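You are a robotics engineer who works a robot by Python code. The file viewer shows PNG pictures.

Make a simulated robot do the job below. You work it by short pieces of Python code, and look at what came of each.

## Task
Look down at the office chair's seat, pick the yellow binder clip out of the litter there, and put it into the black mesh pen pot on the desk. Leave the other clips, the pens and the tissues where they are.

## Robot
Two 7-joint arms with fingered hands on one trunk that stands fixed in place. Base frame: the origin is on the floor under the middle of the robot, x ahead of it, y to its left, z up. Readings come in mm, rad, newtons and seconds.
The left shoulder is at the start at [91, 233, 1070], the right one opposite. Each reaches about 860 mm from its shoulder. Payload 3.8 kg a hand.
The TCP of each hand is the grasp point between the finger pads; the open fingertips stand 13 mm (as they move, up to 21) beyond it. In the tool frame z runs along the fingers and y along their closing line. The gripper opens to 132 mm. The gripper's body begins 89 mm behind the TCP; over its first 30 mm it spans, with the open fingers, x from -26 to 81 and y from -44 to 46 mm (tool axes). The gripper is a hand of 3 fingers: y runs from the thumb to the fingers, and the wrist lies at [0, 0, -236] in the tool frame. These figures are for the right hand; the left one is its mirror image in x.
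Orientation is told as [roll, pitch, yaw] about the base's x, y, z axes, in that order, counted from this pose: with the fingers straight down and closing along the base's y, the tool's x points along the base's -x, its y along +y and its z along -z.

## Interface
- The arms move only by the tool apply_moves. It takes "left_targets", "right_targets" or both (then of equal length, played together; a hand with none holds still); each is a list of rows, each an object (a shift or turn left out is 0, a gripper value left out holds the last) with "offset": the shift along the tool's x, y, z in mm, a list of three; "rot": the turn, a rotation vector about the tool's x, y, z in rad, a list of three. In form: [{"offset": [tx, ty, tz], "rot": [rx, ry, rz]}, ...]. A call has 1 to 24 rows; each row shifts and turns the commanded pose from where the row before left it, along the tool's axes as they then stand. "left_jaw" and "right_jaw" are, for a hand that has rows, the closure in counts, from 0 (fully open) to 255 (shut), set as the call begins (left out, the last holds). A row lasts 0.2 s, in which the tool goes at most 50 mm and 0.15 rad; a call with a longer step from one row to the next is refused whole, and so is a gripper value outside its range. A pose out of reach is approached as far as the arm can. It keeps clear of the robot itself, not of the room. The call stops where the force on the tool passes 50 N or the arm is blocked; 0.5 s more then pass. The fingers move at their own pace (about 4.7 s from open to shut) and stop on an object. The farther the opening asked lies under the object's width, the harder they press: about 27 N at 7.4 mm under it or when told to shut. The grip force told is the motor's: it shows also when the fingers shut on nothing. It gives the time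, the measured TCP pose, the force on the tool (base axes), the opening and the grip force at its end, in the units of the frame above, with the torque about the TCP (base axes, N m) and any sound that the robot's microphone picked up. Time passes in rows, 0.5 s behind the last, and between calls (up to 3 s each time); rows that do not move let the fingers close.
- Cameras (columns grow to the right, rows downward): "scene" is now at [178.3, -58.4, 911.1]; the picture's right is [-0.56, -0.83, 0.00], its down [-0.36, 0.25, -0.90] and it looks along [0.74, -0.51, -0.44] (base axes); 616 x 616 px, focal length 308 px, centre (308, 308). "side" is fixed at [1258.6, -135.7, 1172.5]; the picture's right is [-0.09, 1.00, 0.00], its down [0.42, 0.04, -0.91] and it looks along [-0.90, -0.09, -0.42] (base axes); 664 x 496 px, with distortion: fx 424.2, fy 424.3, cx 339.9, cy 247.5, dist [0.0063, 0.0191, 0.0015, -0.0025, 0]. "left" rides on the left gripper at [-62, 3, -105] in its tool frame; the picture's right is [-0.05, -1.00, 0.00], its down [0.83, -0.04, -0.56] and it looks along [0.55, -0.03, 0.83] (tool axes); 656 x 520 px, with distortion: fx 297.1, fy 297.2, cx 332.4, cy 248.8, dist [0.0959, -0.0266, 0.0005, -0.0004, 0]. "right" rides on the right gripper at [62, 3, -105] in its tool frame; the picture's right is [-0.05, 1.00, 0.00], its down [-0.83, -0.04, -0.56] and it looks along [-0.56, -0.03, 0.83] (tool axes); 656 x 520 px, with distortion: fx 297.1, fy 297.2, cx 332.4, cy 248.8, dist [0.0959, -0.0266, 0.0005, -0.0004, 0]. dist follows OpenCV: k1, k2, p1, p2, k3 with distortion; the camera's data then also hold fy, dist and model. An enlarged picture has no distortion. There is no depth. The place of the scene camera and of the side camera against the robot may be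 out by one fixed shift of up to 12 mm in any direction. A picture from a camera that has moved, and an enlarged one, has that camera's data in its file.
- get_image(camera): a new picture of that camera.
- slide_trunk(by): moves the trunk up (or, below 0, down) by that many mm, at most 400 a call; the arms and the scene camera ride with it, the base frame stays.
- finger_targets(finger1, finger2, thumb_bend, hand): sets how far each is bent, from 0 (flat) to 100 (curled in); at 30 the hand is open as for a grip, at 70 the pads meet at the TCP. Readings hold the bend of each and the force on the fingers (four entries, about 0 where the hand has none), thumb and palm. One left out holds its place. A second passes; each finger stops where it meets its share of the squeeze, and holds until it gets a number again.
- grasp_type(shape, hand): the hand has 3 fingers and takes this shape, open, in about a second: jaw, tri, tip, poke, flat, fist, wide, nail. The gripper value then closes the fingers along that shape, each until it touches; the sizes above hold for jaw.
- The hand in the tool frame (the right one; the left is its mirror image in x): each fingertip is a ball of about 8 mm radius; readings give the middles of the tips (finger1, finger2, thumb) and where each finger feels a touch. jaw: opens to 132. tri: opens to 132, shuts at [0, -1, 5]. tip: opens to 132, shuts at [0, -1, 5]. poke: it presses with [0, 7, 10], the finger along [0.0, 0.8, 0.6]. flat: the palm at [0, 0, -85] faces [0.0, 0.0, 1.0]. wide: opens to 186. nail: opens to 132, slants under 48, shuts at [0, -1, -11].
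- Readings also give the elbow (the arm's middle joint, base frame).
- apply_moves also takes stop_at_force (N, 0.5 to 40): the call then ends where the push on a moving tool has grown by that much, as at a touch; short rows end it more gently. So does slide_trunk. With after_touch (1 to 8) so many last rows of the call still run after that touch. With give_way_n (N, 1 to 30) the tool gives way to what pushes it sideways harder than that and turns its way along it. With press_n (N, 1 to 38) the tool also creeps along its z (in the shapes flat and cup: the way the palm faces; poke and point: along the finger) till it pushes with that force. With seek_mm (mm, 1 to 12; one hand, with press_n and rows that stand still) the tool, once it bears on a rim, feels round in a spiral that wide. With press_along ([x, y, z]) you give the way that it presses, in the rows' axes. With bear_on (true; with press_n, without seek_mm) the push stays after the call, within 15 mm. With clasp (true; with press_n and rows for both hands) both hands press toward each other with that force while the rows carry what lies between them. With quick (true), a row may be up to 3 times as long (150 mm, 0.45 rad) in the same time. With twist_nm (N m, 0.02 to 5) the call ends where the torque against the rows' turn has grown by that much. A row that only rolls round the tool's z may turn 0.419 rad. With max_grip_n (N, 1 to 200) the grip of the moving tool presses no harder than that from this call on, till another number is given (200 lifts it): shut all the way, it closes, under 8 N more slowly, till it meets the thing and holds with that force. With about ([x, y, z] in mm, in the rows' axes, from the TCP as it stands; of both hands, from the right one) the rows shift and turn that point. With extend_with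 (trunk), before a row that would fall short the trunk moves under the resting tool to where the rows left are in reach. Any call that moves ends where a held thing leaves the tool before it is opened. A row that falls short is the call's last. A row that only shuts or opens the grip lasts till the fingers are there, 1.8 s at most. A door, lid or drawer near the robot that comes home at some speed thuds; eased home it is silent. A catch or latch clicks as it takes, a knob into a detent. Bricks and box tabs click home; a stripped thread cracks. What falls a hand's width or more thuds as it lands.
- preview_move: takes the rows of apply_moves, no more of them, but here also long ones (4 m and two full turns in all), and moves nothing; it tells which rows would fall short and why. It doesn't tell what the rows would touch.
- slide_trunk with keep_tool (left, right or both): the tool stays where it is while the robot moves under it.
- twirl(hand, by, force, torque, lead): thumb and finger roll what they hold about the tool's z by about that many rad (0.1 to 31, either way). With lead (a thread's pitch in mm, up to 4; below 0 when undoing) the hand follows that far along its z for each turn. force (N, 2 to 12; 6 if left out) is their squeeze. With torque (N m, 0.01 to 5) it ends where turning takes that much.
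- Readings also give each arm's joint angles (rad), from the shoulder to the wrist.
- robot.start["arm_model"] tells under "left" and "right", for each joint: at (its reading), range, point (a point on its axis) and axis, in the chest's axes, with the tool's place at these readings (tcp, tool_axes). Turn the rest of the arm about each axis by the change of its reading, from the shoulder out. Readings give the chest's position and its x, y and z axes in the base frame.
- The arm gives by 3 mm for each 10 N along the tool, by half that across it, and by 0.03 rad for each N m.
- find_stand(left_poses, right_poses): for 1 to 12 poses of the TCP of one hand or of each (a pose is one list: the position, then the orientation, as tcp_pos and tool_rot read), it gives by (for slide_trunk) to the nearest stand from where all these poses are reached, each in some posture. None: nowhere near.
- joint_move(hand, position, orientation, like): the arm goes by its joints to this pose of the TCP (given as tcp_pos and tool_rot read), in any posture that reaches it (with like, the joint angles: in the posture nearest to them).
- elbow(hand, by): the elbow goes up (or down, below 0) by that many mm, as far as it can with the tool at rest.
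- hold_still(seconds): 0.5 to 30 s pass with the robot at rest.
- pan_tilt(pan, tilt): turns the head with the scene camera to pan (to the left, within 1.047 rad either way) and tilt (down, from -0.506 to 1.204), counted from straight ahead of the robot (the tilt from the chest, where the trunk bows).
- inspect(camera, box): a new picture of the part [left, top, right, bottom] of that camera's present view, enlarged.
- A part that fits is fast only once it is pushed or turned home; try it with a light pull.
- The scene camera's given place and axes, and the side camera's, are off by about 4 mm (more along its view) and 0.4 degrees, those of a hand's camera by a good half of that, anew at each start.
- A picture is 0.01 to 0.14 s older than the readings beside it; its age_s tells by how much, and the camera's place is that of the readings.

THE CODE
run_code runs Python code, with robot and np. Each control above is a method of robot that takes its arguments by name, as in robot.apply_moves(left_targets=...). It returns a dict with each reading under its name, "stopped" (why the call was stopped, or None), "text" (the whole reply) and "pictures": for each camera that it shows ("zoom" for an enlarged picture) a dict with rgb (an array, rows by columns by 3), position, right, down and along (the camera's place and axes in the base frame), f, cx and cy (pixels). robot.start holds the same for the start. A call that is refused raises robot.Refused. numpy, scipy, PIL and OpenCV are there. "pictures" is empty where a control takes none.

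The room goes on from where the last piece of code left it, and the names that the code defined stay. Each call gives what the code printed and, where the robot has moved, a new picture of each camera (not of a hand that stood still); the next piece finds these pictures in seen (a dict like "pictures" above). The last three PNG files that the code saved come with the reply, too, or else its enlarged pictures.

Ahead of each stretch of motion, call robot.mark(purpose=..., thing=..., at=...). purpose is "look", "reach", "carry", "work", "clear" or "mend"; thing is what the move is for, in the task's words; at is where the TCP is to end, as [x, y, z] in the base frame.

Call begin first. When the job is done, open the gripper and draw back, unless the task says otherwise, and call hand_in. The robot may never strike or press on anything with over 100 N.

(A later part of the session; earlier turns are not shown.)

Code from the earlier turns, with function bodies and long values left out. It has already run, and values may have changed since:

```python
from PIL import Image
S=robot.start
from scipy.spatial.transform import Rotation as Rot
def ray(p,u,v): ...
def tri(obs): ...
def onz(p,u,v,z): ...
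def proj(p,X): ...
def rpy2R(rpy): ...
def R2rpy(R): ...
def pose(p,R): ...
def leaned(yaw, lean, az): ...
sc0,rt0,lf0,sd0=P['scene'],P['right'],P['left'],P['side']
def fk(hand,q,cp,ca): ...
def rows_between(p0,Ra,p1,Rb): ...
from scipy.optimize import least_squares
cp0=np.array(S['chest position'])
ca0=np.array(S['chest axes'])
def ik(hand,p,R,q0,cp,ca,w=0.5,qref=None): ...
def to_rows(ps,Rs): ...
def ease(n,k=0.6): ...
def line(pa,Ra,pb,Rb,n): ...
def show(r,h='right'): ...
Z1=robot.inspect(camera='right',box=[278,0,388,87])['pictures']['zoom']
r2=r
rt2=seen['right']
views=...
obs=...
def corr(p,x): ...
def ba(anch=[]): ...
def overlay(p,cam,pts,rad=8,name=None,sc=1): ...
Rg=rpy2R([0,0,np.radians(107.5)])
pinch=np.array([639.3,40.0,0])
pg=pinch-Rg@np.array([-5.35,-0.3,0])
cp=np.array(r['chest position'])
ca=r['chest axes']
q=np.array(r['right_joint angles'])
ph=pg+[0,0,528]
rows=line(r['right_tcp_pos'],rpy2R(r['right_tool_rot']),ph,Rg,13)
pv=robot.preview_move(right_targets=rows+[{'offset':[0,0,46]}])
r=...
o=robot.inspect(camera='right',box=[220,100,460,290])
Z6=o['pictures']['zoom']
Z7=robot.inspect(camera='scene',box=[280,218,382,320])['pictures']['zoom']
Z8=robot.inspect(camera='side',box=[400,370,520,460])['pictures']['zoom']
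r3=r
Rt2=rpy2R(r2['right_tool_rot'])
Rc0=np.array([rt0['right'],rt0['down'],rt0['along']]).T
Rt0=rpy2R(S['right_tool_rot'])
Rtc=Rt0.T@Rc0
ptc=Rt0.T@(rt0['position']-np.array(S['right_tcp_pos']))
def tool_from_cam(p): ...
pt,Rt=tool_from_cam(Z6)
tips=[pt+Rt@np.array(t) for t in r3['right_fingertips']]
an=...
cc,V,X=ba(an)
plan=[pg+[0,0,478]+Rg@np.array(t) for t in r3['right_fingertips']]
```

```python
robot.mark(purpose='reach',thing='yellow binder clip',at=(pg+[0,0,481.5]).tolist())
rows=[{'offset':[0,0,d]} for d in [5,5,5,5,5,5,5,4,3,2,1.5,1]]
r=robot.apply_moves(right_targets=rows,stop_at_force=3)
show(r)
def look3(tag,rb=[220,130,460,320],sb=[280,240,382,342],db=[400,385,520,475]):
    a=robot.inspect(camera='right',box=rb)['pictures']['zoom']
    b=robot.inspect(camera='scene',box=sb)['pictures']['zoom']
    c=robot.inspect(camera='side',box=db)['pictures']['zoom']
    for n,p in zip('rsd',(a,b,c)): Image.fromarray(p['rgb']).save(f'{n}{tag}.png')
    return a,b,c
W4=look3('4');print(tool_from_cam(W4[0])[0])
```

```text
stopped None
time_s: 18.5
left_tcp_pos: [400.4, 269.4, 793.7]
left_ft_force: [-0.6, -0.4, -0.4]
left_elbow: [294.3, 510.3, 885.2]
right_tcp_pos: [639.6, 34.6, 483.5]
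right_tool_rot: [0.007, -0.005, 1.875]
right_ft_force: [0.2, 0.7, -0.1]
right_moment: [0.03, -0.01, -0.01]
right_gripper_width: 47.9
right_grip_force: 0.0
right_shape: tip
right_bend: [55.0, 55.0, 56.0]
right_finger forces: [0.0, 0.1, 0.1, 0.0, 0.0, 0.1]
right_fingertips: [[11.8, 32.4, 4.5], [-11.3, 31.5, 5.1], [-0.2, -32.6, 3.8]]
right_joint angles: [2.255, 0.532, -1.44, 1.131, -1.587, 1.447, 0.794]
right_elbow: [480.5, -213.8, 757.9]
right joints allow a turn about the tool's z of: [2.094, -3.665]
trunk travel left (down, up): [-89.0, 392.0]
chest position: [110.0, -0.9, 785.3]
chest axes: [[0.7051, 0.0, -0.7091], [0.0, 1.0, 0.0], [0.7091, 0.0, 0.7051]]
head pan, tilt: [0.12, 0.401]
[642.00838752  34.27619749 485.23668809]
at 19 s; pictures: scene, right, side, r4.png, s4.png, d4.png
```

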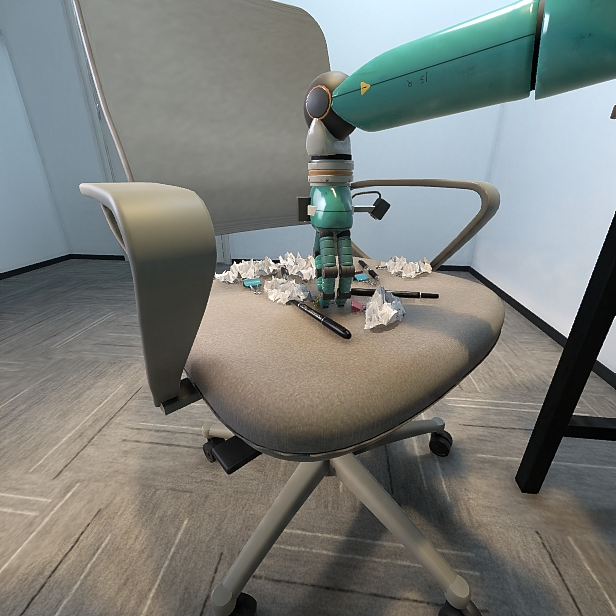

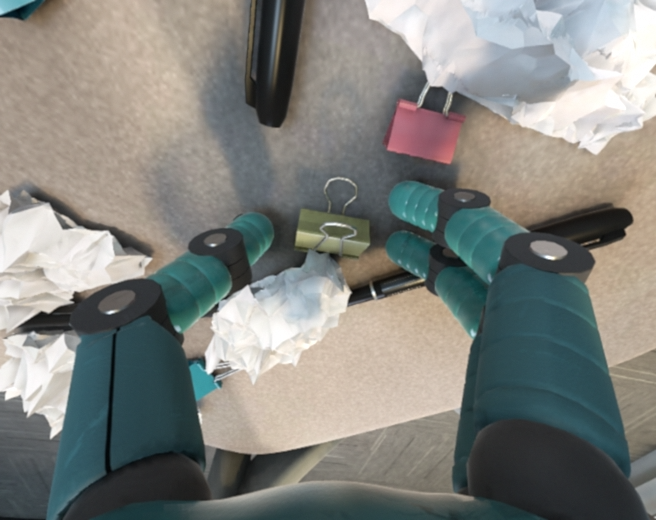

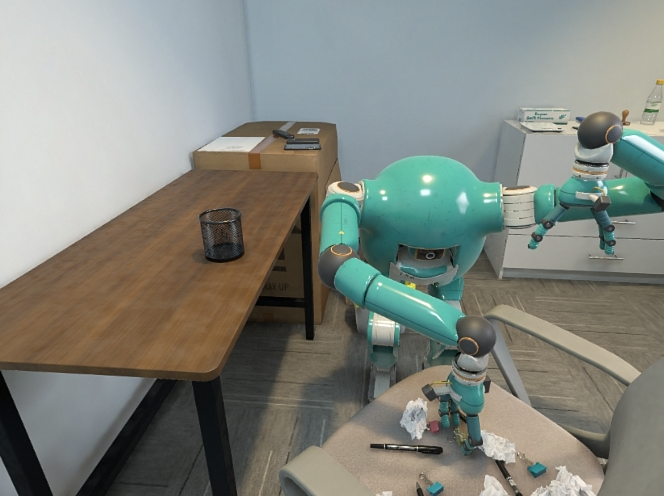

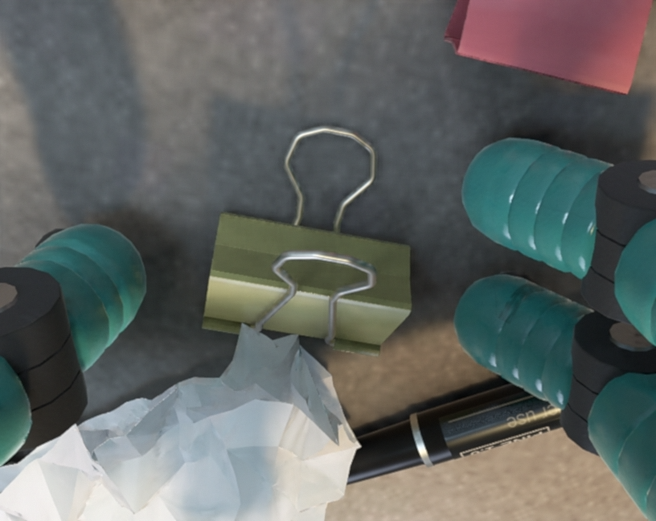

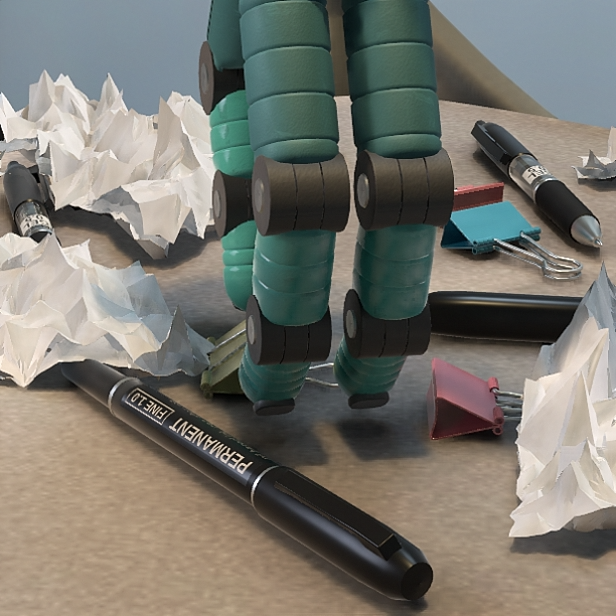

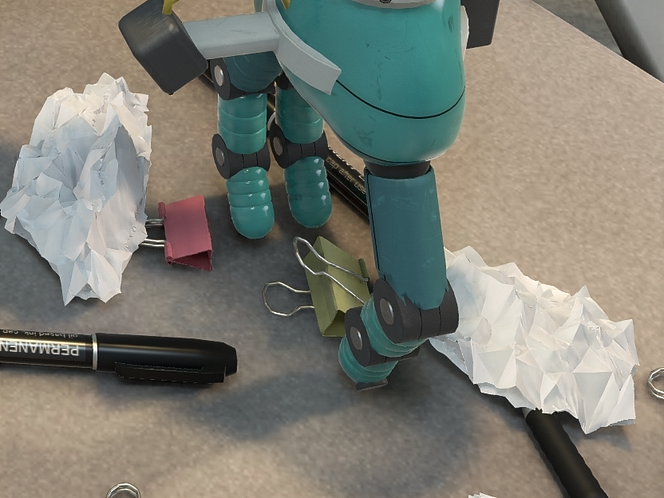

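```python
views.update({'a4':(W4[0],'right'),'b4':(W4[1],'scene'),'c4':(W4[2],'side')})
for v,dd in {'a4':dict(napex=(410,309),fapex=(208,276),nback=(409,246),fback=(220,213),nmouth=(381,349),fmouth=(204,323),uh=(323,257),lh=(331,130),pinkn=(629,94),pinkf=(456,53),ring2=(421,439),f1=(511,187),f2=(500,320),th=(92,277)),
 'b4':dict(nmouth=(205,387),pinkn=(437,399),pinkf=(433,359),ring2=(122,394),f2=(272,376),f1=(366,370)),
 'c4':dict(napex=(319,237),fback=(321,336),uh=(296,241),lh=(264,297),pinkn=(202,196),pinkf=(212,250),m2end=(238,361),f1=(253,217),f2=(311,207),th=(363,358))}.items():
    for n,uv in dd.items(): obs.setdefault(n,{})[v]=uv
cc,V,X=ba(an)
for n in X: print(n,X[n].round(1))
print(np.round([np.array(r['right_tcp_pos'])+rpy2R(r['right_tool_rot'])@np.array(t) for t in r['right_fingertips']],1))
```

```text
rms 0.72 max 3.2
scene [-1.874  -2.3787  0.2325 -0.0022 -0.0027 -0.0014  5.9162 -4.3881  2.2278]
side [-1.1898  0.4    -2.2537  0.0008 -0.0003  0.0003  4.0498 -4.3969 -0.0705]
right [ 0.2539  0.0476 -4.4004 -0.0062  0.003  -0.0032  0.0001  0.0001  0.0002]
napex [623.   36.3 482.2]
fapex [655.1  38.3 482. ]
nback [623.3  32.2 469.2]
fback [655.2  34.4 468.8]
nmouth [622.1  53.1 470.9]
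fmouth [653.9  55.  470.9]
uh [639.9  24.3 494.8]
lh [640.4  16.2 468.6]
pinkn [604.   -2.8 478.3]
pinkf [629.2  -2.1 478.4]
ring2 [608.6  70.5 473.3]
m2end [672.9   1.7 474.3]
f1 [614.8  13.8 480.2]
f2 [607.6  35.9 480.5]
th [672.6  44.6 480. ]
[[612.2  13.6 479.2]
 [606.1  36.  478.7]
 [670.6  44.6 479.5]]
at 19 s; pictures: none, as the robot has not moved
```

```python
robot.mark(purpose='reach',thing='yellow binder clip',at=[640,35,479.5])
r=robot.apply_moves(right_targets=[{'offset':[0,0.3,2.2]},{'offset':[0,0.2,1.6]}],stop_at_force=3)
print(r['stopped'],r['right_tcp_pos'],r['right_ft_force'],r['right_finger forces'])
if r['right_tcp_pos'][2]<481:
    r=robot.apply_moves(right_targets=[{}]*6,right_jaw=212,max_grip_n=9)
    show(r)
W5=look3('5')
```

```text
None [639.2, 34.4, 479.8] [-0.7, 0.5, 0.3] [0.0, 0.1, 0.1, 0.0, 0.0, 0.0]
stopped None
time_s: 21.5
left_tcp_pos: [400.4, 269.4, 793.7]
left_ft_force: [0.1, -0.2, -0.1]
left_elbow: [294.3, 510.3, 885.2]
right_tcp_pos: [639.2, 34.3, 479.9]
right_tool_rot: [0.007, -0.004, 1.875]
right_ft_force: [0.1, -0.3, 1.0]
right_mean force: [0.09, 0.26, 0.08]
right_moment: [0.02, 0.01, 0.02]
right_gripper_width: 24.6
right_grip_force: 8.0
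right_shape: tip
right_bend: [66.0, 61.0, 63.0]
right_finger forces: [0.8, 6.0, 0.1, 0.0, 6.6, 0.0]
right_fingertips: [[11.7, 14.8, 4.6], [-12.4, 21.8, 4.6], [0.2, -19.4, 3.1]]
right_touch: [[12.4, 12.9, 12.1], [-10.1, 16.7, 2.4], [-1.1, -12.5, 2.2]]
right_joint angles: [2.251, 0.529, -1.442, 1.129, -1.588, 1.443, 0.792]
right_elbow: [477.1, -217.9, 754.2]
right joints allow a turn about the tool's z of: [2.094, -3.665]
trunk travel left (down, up): [-89.0, 392.0]
chest position: [109.9, -0.9, 785.3]
chest axes: [[0.7051, 0.0, -0.7091], [0.0, 1.0, 0.0], [0.7091, 0.0, 0.7051]]
head pan, tilt: [0.12, 0.401]
at 22 s; pictures: scene, right, side, r5.png, s5.png, d5.png
```

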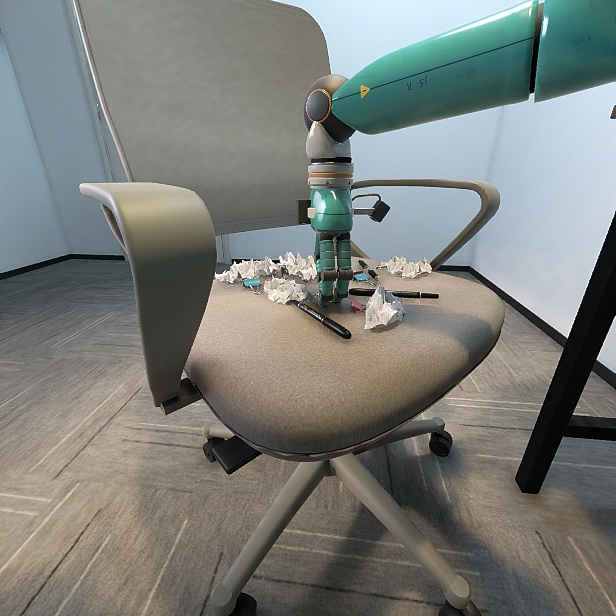

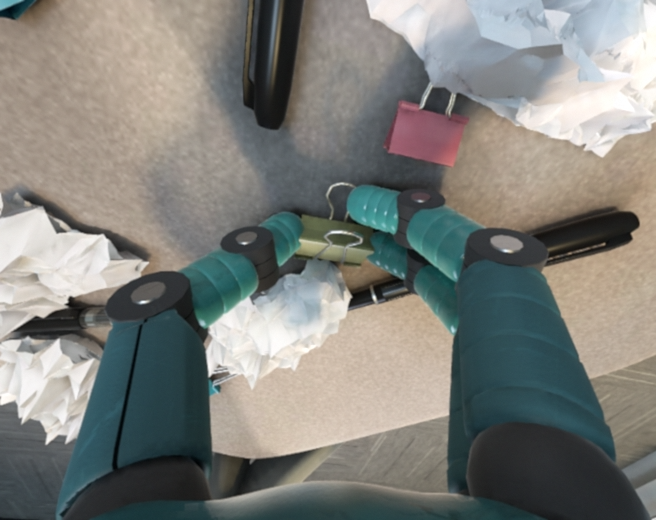

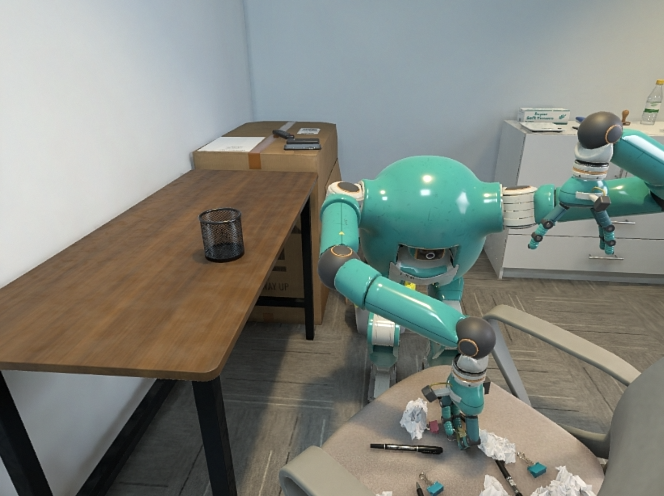

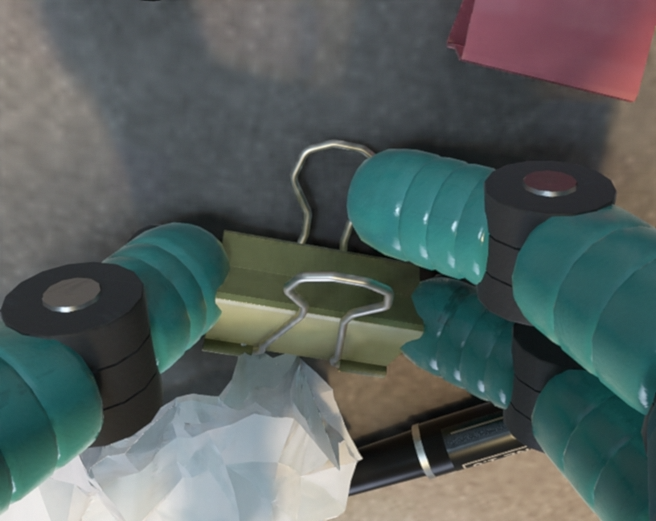

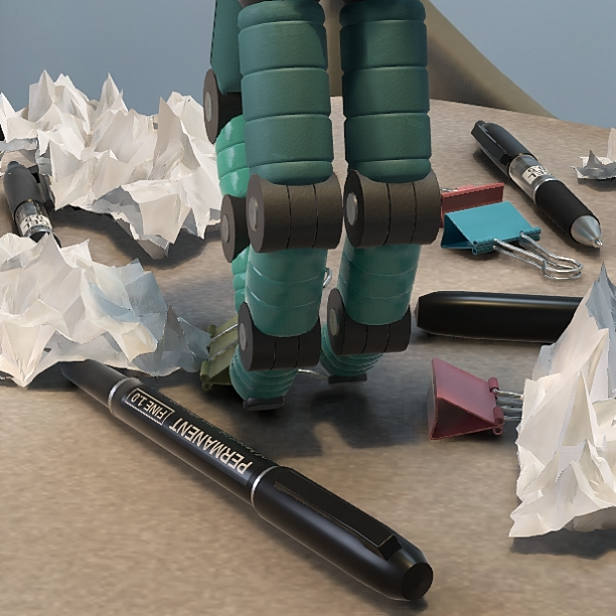

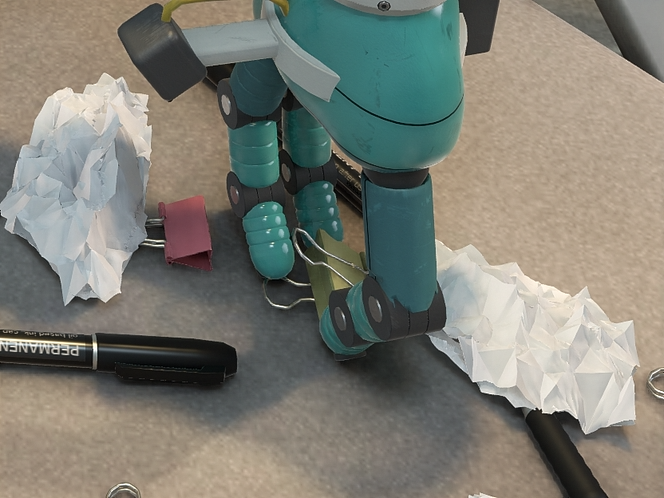

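```python
pa=np.array([640.1,34.6,477.7])
ds=np.array([[0,0,0],[0,-2.5,2.5],[0,-6,7],[0,-8,15],[0,-10,28],[-1,-12,48],[-3,-15,75],[-5,-19,103],[-7,-22,127],[-9,-24,144],[-10,-25,152]])
ps=[pa+d for d in ds]
robot.mark(purpose='carry',thing='yellow binder clip',at=ps[-1].tolist())
r=robot.apply_moves(right_targets=to_rows(ps,[Rg]*len(ps)))
show(r)
W6=look3('6',sb=[270,90,420,240],db=[370,290,530,410])
```

```text
stopped None
time_s: 24.0
left_tcp_pos: [400.4, 269.4, 793.6]
left_ft_force: [-0.1, 0.7, 0.0]
left_elbow: [294.3, 510.3, 885.2]
right_tcp_pos: [629.1, 7.9, 631.7]
right_tool_rot: [0.007, -0.005, 1.875]
right_ft_force: [-0.2, -1.0, 0.6]
right_moment: [-0.02, -0.02, -0.01]
right_gripper_width: 22.4
right_grip_force: 4.6
right_shape: tip
right_bend: [66.0, 61.0, 64.0]
right_finger forces: [0.9, 5.7, 0.1, 0.0, 6.3, 0.0]
right_fingertips: [[11.7, 14.8, 4.6], [-11.1, 23.3, 6.1], [-0.6, -19.0, 4.3]]
right_touch: [[14.2, 14.0, 13.1], [-9.3, 18.1, 4.6], [-0.9, -13.4, 3.1]]
right_joint angles: [2.449, 0.67, -1.332, 1.257, -1.454, 1.676, 0.827]
right_elbow: [478.9, -248.0, 833.0]
right joints allow a turn about the tool's z of: [2.094, -3.84]
trunk travel left (down, up): [-89.0, 392.0]
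chest position: [110.0, -0.9, 785.3]
chest axes: [[0.7051, 0.0, -0.7091], [0.0, 1.0, 0.0], [0.7091, 0.0, 0.7051]]
head pan, tilt: [0.12, 0.401]
at 24 s; pictures: scene, right, side, r6.png, s6.png, d6.png
```

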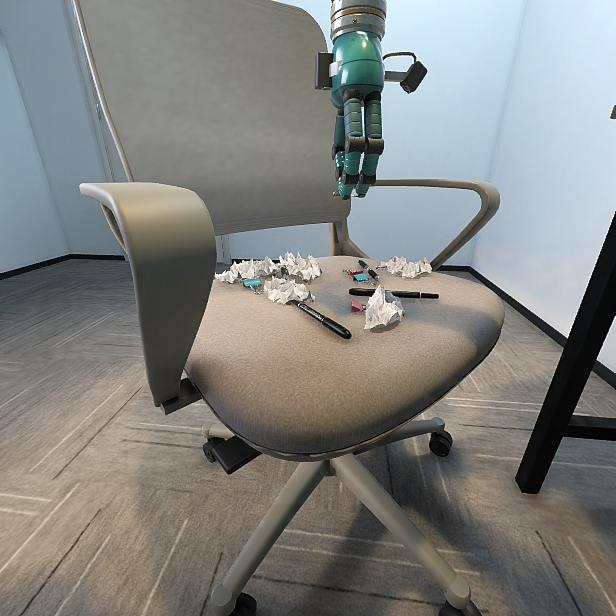

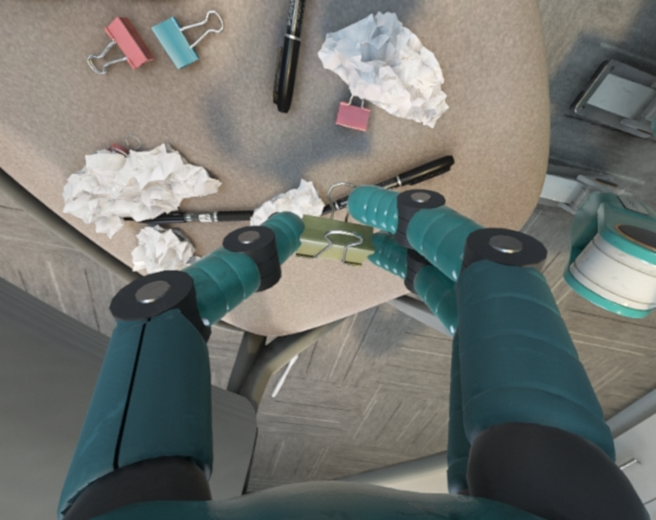

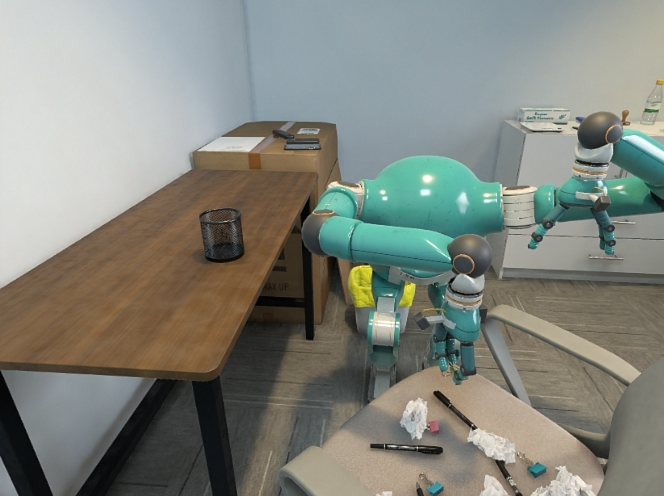

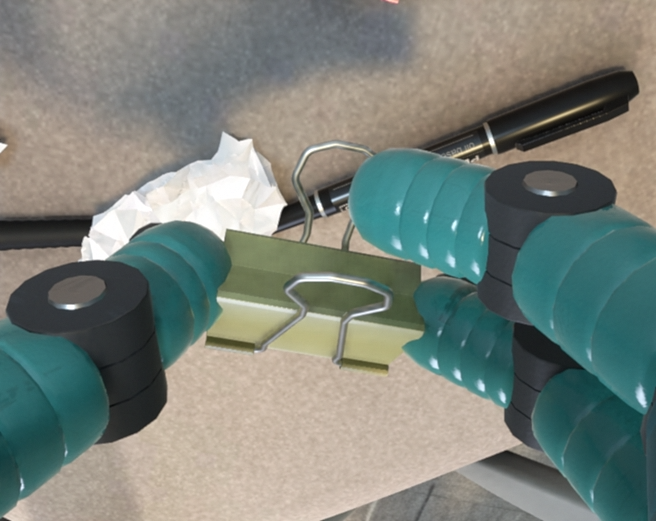

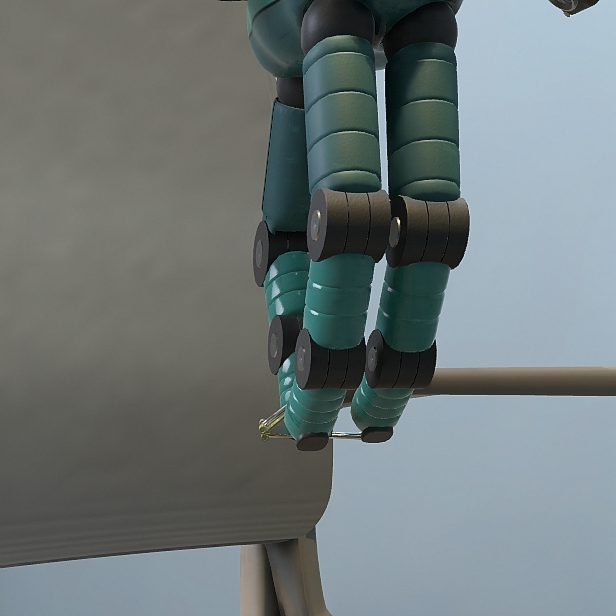

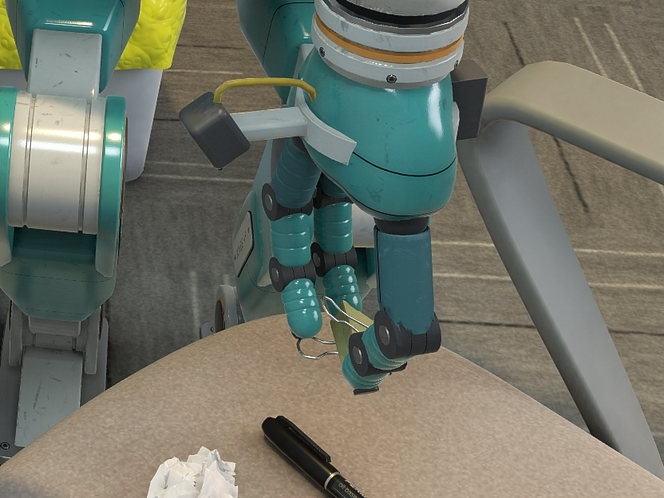

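```python
rimobs=[('D',149,128),('D',547,160),('D',310,97),('D',380,185),('E',182,155),('E',423,130),('E',320,97),('E',290,190),('F',115,278),('F',471,345),('F',255,141),('F',340,473),('F',138,280),('F',449,340),('F',260,164),('F',335,453)]
th=np.linspace(0,2*np.pi,1500)
def fit_rim(rays,x0):
    def f(x):
        Cc=np.c_[x[0]+x[3]*np.cos(th),x[1]+x[3]*np.sin(th),np.full_like(th,x[2])]
        return [np.min(np.linalg.norm(np.cross(Cc-o,d),axis=1))-x[4] for o,d in rays]
    s=least_squares(f,x0,diff_step=1e-4);print(s.x.round(1),np.round(s.fun,1));return s.x
c0=tri([(V['D'],348,139),(V['E'],302,142),(V['F'],293,307)]);print(c0,tri([(V['D'],270,475),(V['E'],328,354),(V['F'],398,205)]))
rim=fit_rim([ray(V[v],u,w) for v,u,w in rimobs],np.r_[c0[0],43,3])
qq,e=ik('right',np.array([630,9,902]),Rg,r['right_joint angles'],cp0,ca0);print(qq.round(2),e)
if e<1:
    robot.mark(purpose='carry',thing='yellow binder clip',at=[630,9,900])
    r=robot.slide_trunk(by=270)
    show(r)
```

```text
(array([ 407.7, -489.6,  836.3]), [1.3, 1.3, 1.8]) (array([ 408.5, -490.5,  741.5]), [0.5, 0.7, 0.5])
[ 409.2 -488.6  837.    43.9    3. ] [ 1.3 -1.3  0.6  0.2  0.9 -0.6  0.5 -0.2 -0.5 -0.2  0.5 -0.9 -0.1 -0.1 -0.9  0.7]
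[ 2.2   0.44 -1.38  0.8  -1.42  1.64  0.53] 0.00238545530818494
stopped None
time_s: 27.9
left_tcp_pos: [401.0, 269.4, 1060.6]
left_ft_force: [-0.1, -0.1, -0.7]
left_elbow: [263.1, 496.2, 1160.1]
right_tcp_pos: [630.1, 8.0, 900.7]
right_tool_rot: [0.003, -0.003, 1.875]
right_ft_force: [-0.5, -0.7, 0.1]
right_moment: [-0.02, -0.01, 0.0]
right_gripper_width: 22.3
right_grip_force: 2.2
right_shape: tip
right_bend: [65.0, 61.0, 64.0]
right_finger forces: [0.0, 2.9, 0.1, 0.0, 2.6, 0.0]
right_fingertips: [[11.7, 16.8, 4.3], [-12.1, 22.4, 5.9], [-1.0, -20.9, 4.7]]
right_touch: [-, [-10.0, 17.5, 5.0], [-1.9, -14.1, 3.3]]
right_joint angles: [2.176, 0.438, -1.319, 0.801, -1.48, 1.658, 0.536]
right_elbow: [409.9, -192.1, 1108.8]
trunk travel left (down, up): [-359.0, 122.0]
chest position: [45.5, 0.5, 1058.2]
chest axes: [[0.8805, 0.0, -0.4741], [0.0, 1.0, 0.0], [0.4741, 0.0, 0.8805]]
head pan, tilt: [0.12, 0.401]
at 28 s; pictures: scene, right, left, side
```

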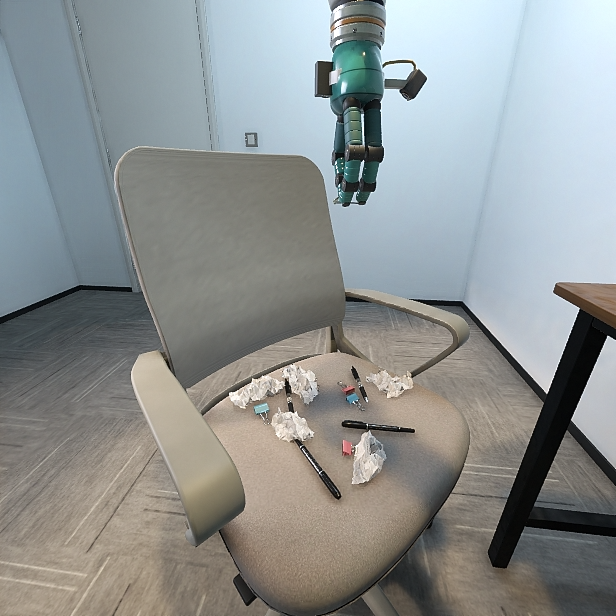

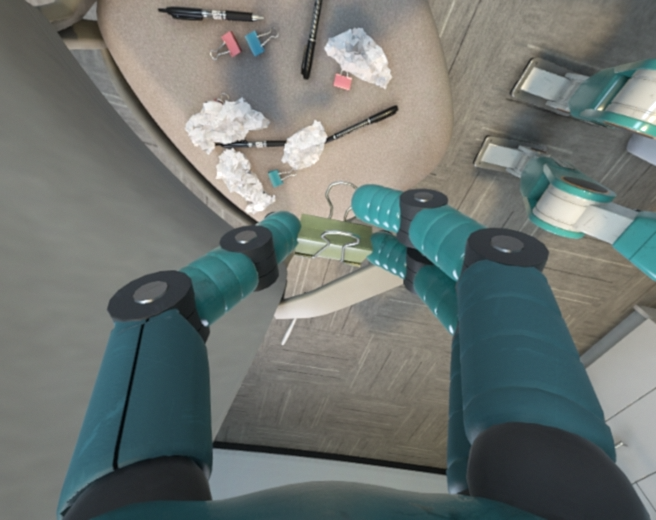

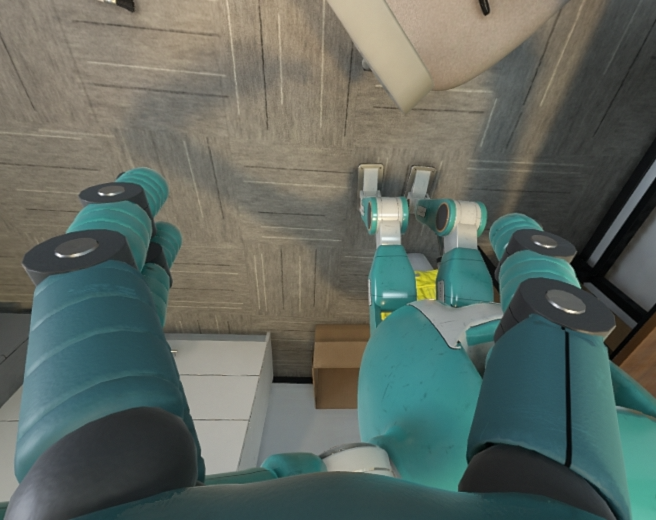

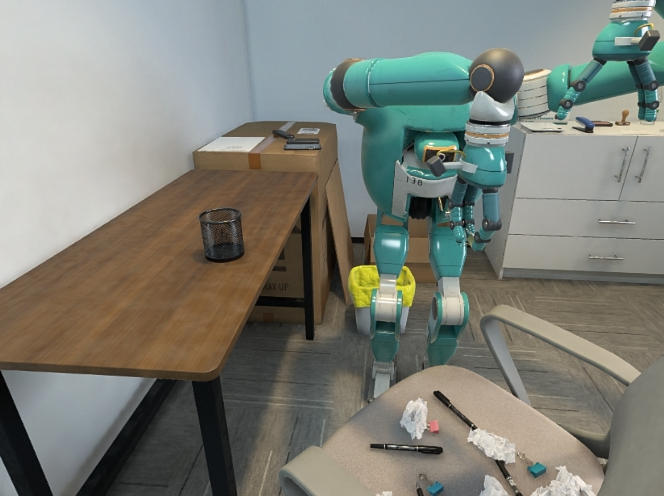

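```python
pa=np.array(r['right_tcp_pos']);ph2=np.array([409.5,-488.5,882])
rows=line(pa,Rg,ph2,Rg,18)
pv=robot.preview_move(right_targets=rows+[{'offset':[0,0,55]}]);print(pv['text'])
q=np.array(r['right_joint angles'])
for s in np.linspace(0,1,10):
    q,e=ik('right',pa+(ph2-pa)*s,Rg,q,cp0,ca0);print(q.round(2),round(e,1),fk('right',q,cp0,ca0)[2][3].round())
if 'every row is in reach' in pv['text']:
    robot.mark(purpose='carry',thing='yellow binder clip',at=ph2.tolist())
    r=robot.apply_moves(right_targets=rows,right_jaw=220,max_grip_n=8)
    show(r)
    W7=look3('7',rb=[180,60,490,305],sb=[205,370,435,600],db=[150,160,300,272])
```

```text
every row is in reach
right fingertips at the last pose, as now bent (base frame): [[397.0, -505.0, 823.0], [385.0, -483.0, 822.0], [430.0, -482.0, 823.0]]
[ 2.18  0.44 -1.32  0.8  -1.48  1.66  0.53] 0.0 [ 410. -193. 1108.]
[ 2.12  0.68 -1.3   1.16 -1.47  1.65  0.65] 0.0 [ 411. -272. 1108.]
[ 2.07  0.87 -1.29  1.41 -1.45  1.64  0.69] 0.0 [ 396. -336. 1108.]
[ 2.02  1.06 -1.27  1.6  -1.43  1.63  0.69] 0.0 [ 371. -391. 1109.]
[ 1.97  1.24 -1.26  1.74 -1.41  1.61  0.65] 0.0 [ 338. -439. 1112.]
[ 1.92  1.41 -1.25  1.84 -1.39  1.59  0.58] 0.0 [ 296. -479. 1117.]
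[ 1.88  1.59 -1.25  1.91 -1.37  1.55  0.47] 0.0 [ 250. -510. 1125.]
[ 1.83  1.75 -1.27  1.94 -1.35  1.51  0.33] 0.0 [ 201. -530. 1135.]
[ 1.79  1.9  -1.3   1.94 -1.32  1.46  0.16] 0.0 [ 156. -541. 1146.]
[ 1.76  2.03 -1.35  1.89 -1.29  1.42 -0.02] 0.0 [ 118. -543. 1155.]
stopped None
time_s: 32.0
left_tcp_pos: [400.0, 268.7, 1062.2]
left_ft_force: [-0.1, -0.9, 0.8]
left_elbow: [259.4, 491.1, 1156.7]
right_tcp_pos: [410.3, -487.2, 883.6]
right_tool_rot: [0.001, -0.003, 1.875]
right_ft_force: [-0.2, -0.5, -0.3]
right_moment: [0.01, -0.01, 0.01]
right_gripper_width: 23.0
right_grip_force: 7.8
right_shape: tip
right_bend: [66.0, 62.0, 63.0]
right_finger forces: [0.9, 6.4, 0.0, 0.0, 6.9, 0.1]
right_fingertips: [[11.5, 14.7, 3.8], [-12.1, 22.4, 5.9], [0.4, -20.7, 3.8]]
right_touch: [[13.8, 12.2, 11.8], [-10.5, 16.7, 4.0], [-1.1, -13.8, 3.5]]
right_joint angles: [1.669, 2.025, -1.265, 1.888, -1.279, 1.412, -0.024]
right_elbow: [118.5, -542.7, 1157.7]
right joints allow a turn about the tool's z of: [2.967, -2.967]
trunk travel left (down, up): [-359.0, 122.0]
chest position: [45.3, 0.5, 1058.7]
chest axes: [[0.8809, 0.0, -0.4734], [0.0, 1.0, 0.0], [0.4734, 0.0, 0.8809]]
head pan, tilt: [0.12, 0.401]
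at 32 s; pictures: scene, right, side, r7.png, s7.png, d7.png
```

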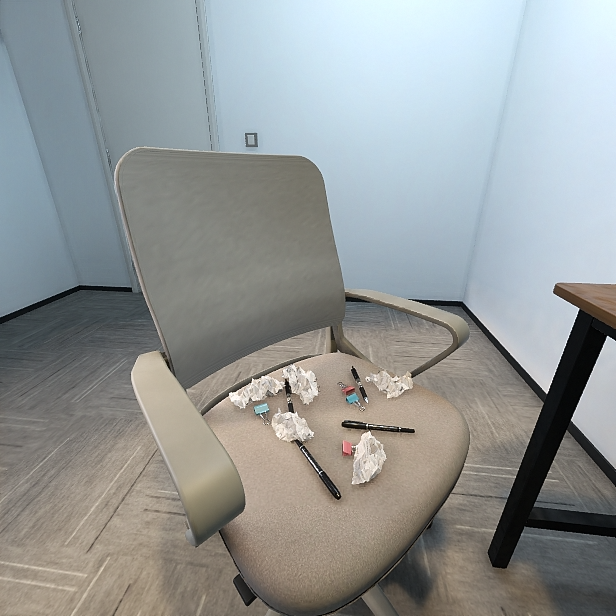

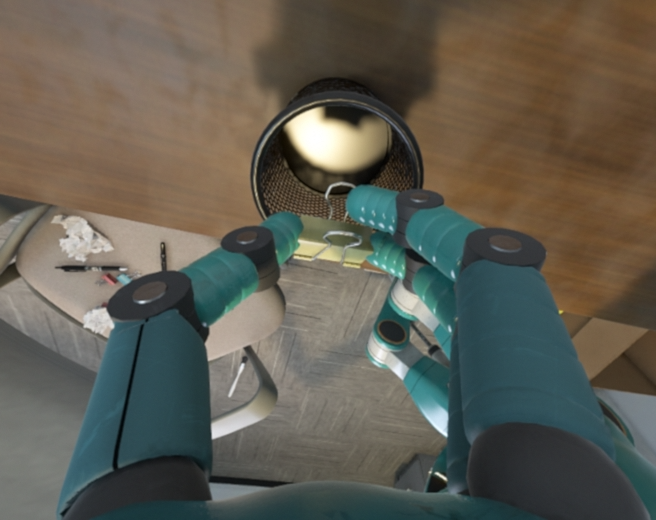

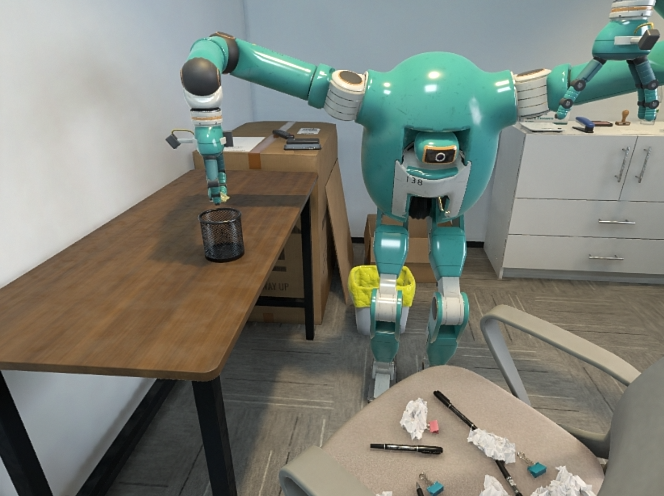

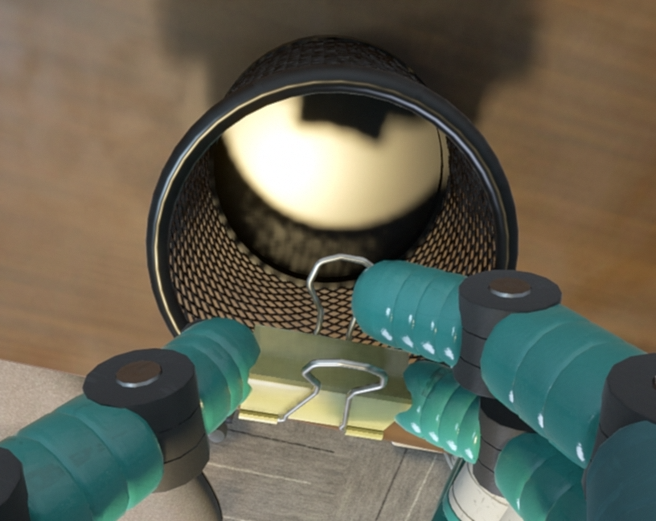

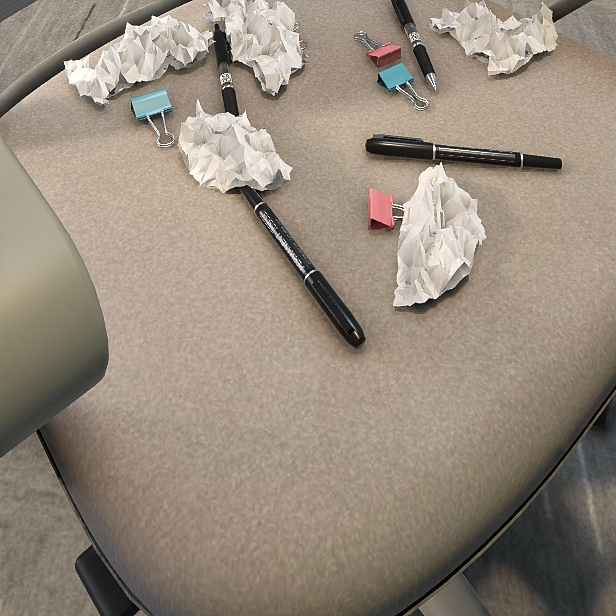

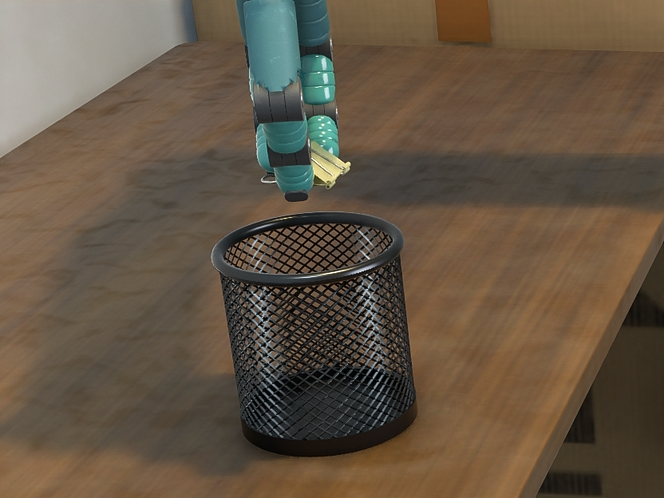

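```python
rt7=corr(seen['right'],cc['right']);a7=corr(W7[0],cc['right']);c7=corr(W7[2],cc['side'])
pt=np.array(r['right_tcp_pos']);Rt=rpy2R(r['right_tool_rot']);print(tool_from_cam(W7[0])[0])
def on_tool_x(p,u,v,x):
    o,d=ray(p,u,v);o=Rt.T@(o-pt);d=Rt.T@d;return (o+d*(x-o[0])/d[0]).round(1)
for n,uv,x in [('f1 dist',(420,197),22),('f1 mid',(505,243),22.5),('th dist',(245,237),10),('th mid',(149,292),11),('48 f1 dist',(465,196),22),('48 f1 mid',(546,250),22.5),('48 th dist',(215,240),10),('48 th mid',(119,301),11),('f1 dist outer',(445,200),21),('f1 mid outer',(546,252),21),('th dist outer',(221,242),9),('th mid outer',(107,305),10)]:
    print(n,on_tool_x(rt7,*uv,x))
rays=[ray(a7,*uv) for uv in [(146,245),(518,240),(335,68),(168,245),(496,240),(335,93),(167,328),(195,125),(470,120)]]
rays+=[ray(c7,*uv) for uv in [(210,257),(405,240),(320,211),(295,286)]]+[ray(V[v],u,w) for v,u,w in rimobs if v=='D']
rim=fit_rim(rays,rim)
print('rim in tool',(Rt.T@(rim[:3]-pt)).round(1))
```

```text
[ 412.28799769 -489.13395317  884.13227245]
f1 dist [ 22.   31.1 -12.2]
f1 mid [ 22.5  44.5 -42.9]
th dist [ 10.  -31.3 -14.1]
th mid [ 11.  -50.2 -43.4]
48 f1 dist [ 22.   45.6 -13.2]
48 f1 mid [ 22.5  52.  -46.5]
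48 th dist [ 10.  -41.7 -15.4]
48 th mid [ 11.  -56.3 -46.4]
f1 dist outer [ 21.   39.2 -13.4]
f1 mid outer [ 21.   53.2 -45.3]
th dist outer [  9.  -39.9 -15.3]
th mid outer [ 10.  -59.7 -46.7]
[ 408.7 -489.1  837.3   43.9    2.9] [-0.9  0.2 -0.7  0.4 -0.8 -0.2 -0.7 -0.8  0.5  1.1 -0.2  0.3  0.3  2.1 -1.8  0.4  0.6]
rim in tool [ 1.5  2.  46.3]
at 32 s; pictures: none, as the robot has not moved
```

```python
robot.mark(purpose='carry',thing='yellow binder clip',at=[411,-488.8,848])
rows=[{'offset':[0.8*d/35.5,-0.5*d/35.5,d]} for d in [4.5,5,5,5,5,4.5,3.5,2,1]]
r=robot.apply_moves(right_targets=rows,stop_at_force=2.5)
show(r)
W8=look3('8',rb=[180,100,490,345],sb=[205,370,435,600],db=[150,160,300,272])
```

```text
stopped None
time_s: 34.2
left_tcp_pos: [400.0, 268.7, 1062.2]
left_ft_force: [-0.9, -0.2, 0.1]
left_elbow: [259.4, 491.1, 1156.7]
right_tcp_pos: [410.3, -487.9, 846.7]
right_tool_rot: [0.003, -0.003, 1.875]
right_ft_force: [0.1, -0.3, 0.1]
right_moment: [-0.01, 0.03, -0.01]
right_gripper_width: 23.1
right_grip_force: 7.9
right_shape: tip
right_bend: [66.0, 62.0, 63.0]
right_finger forces: [0.5, 7.5, 0.1, 0.1, 7.6, 0.0]
right_fingertips: [[11.5, 14.7, 3.8], [-11.8, 20.8, 5.3], [0.4, -20.7, 3.8]]
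right_touch: [[13.0, 12.9, 11.6], [-9.0, 17.7, 3.9], [-1.8, -14.4, 2.9]]
right_joint angles: [1.606, 2.004, -1.309, 1.902, -1.312, 1.306, -0.017]
right_elbow: [121.2, -545.7, 1153.5]
right joints allow a turn about the tool's z of: [2.967, -2.967]
trunk travel left (down, up): [-359.0, 122.0]
chest position: [45.3, 0.5, 1058.7]
chest axes: [[0.8809, 0.0, -0.4733], [0.0, 1.0, 0.0], [0.4733, 0.0, 0.8809]]
head pan, tilt: [0.12, 0.401]
at 34 s; pictures: scene, right, side, r8.png, s8.png, d8.png
```

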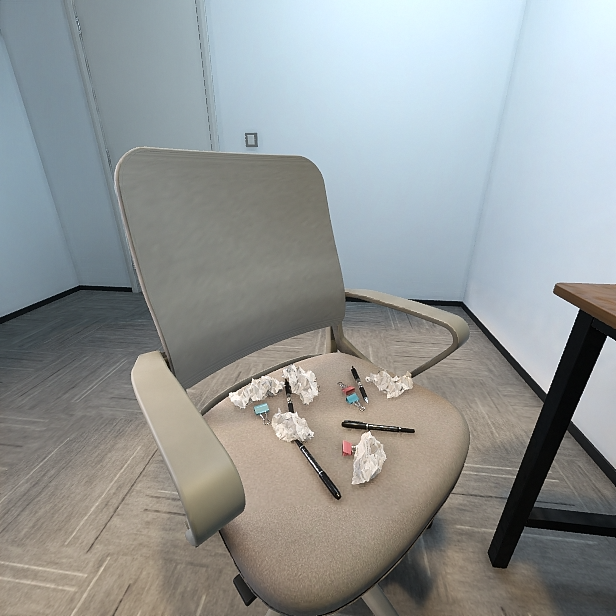

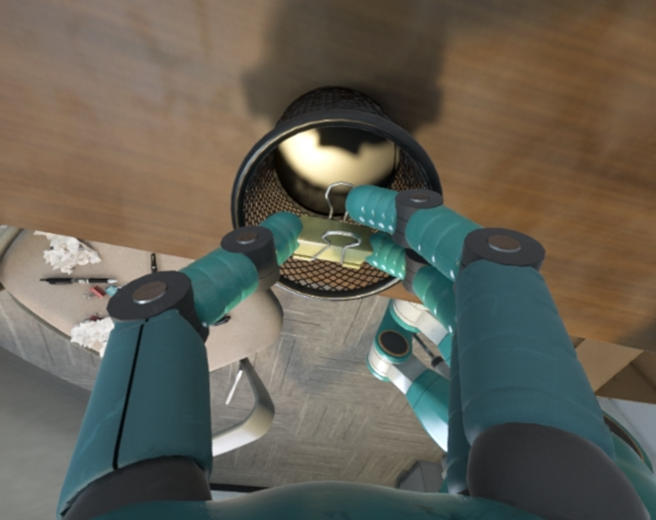

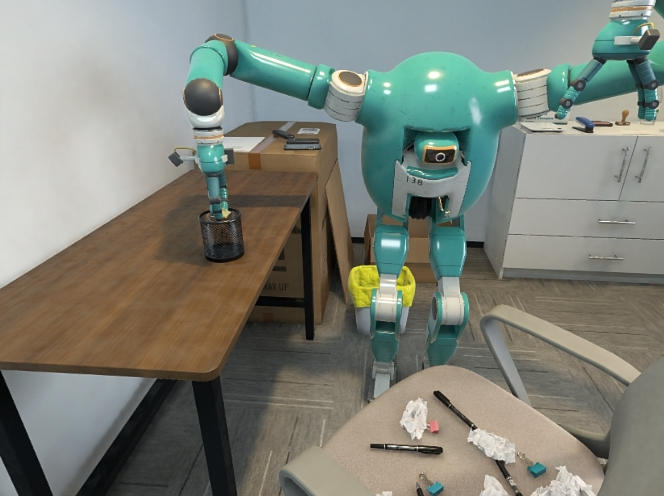

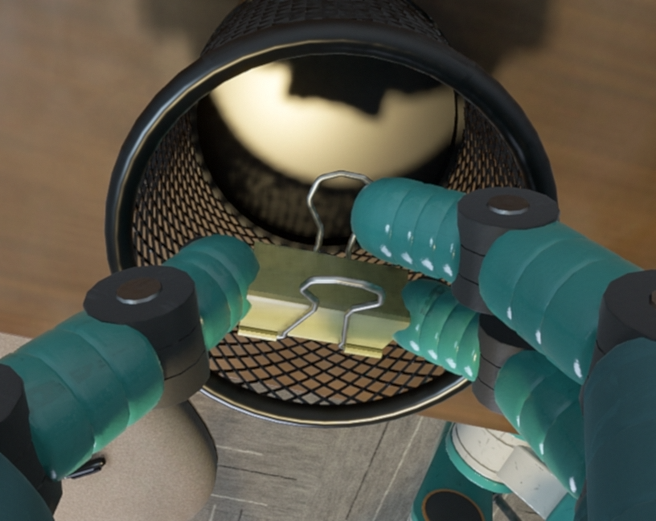

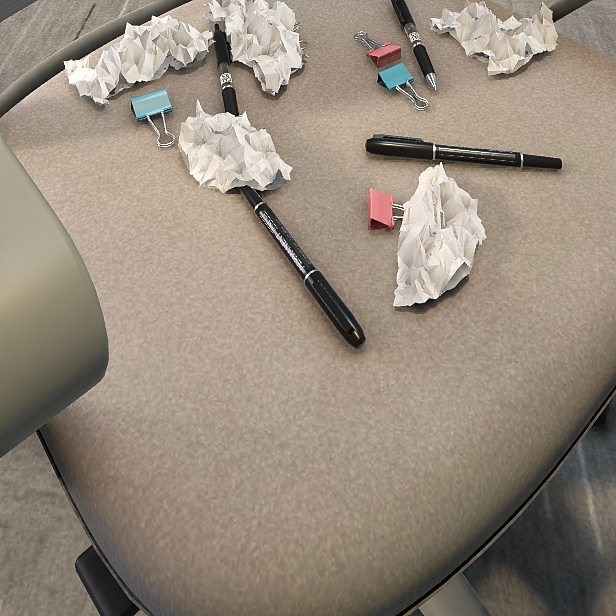

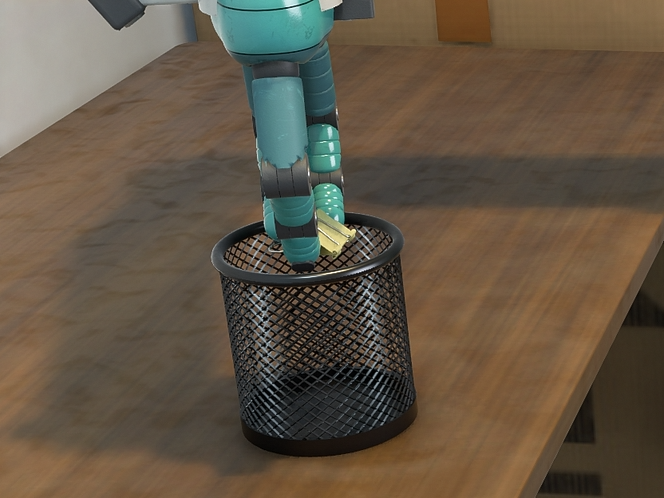

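```python
robot.mark(purpose='clear',thing='yellow binder clip',at=r['right_tcp_pos'])
r=robot.apply_moves(right_targets=[{}],right_jaw=176)
show(r)
W9=look3('9',rb=[220,70,460,260],sb=[205,370,435,600],db=[165,190,285,280])
```

```text
stopped None
time_s: 35.5
left_tcp_pos: [400.0, 268.7, 1062.2]
left_ft_force: [-0.2, 0.0, -0.4]
left_elbow: [259.4, 491.1, 1156.7]
right_tcp_pos: [410.3, -487.9, 846.9]
right_tool_rot: [0.003, -0.003, 1.875]
right_ft_force: [-0.2, -1.0, 1.7]
right_mean force: [-0.36, -0.02, 0.02]
right_moment: [-0.03, -0.01, 0.03]
right_gripper_width: 39.8
right_grip_force: 0.0
right_shape: tip
right_bend: [58.0, 57.0, 58.0]
right_finger forces: [0.0, 0.0, 0.1, 0.0, 0.0, 0.1]
right_fingertips: [[12.0, 28.5, 5.6], [-11.4, 28.7, 6.0], [-0.3, -30.5, 3.7]]
right_joint angles: [1.606, 2.005, -1.309, 1.902, -1.312, 1.306, -0.017]
right_elbow: [121.2, -545.7, 1153.5]
right joints allow a turn about the tool's z of: [2.967, -2.967]
trunk travel left (down, up): [-359.0, 122.0]
chest position: [45.3, 0.5, 1058.7]
chest axes: [[0.8809, 0.0, -0.4733], [0.0, 1.0, 0.0], [0.4733, 0.0, 0.8809]]
head pan, tilt: [0.12, 0.401]
at 36 s; pictures: scene, right, side, r9.png, s9.png, d9.png
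```

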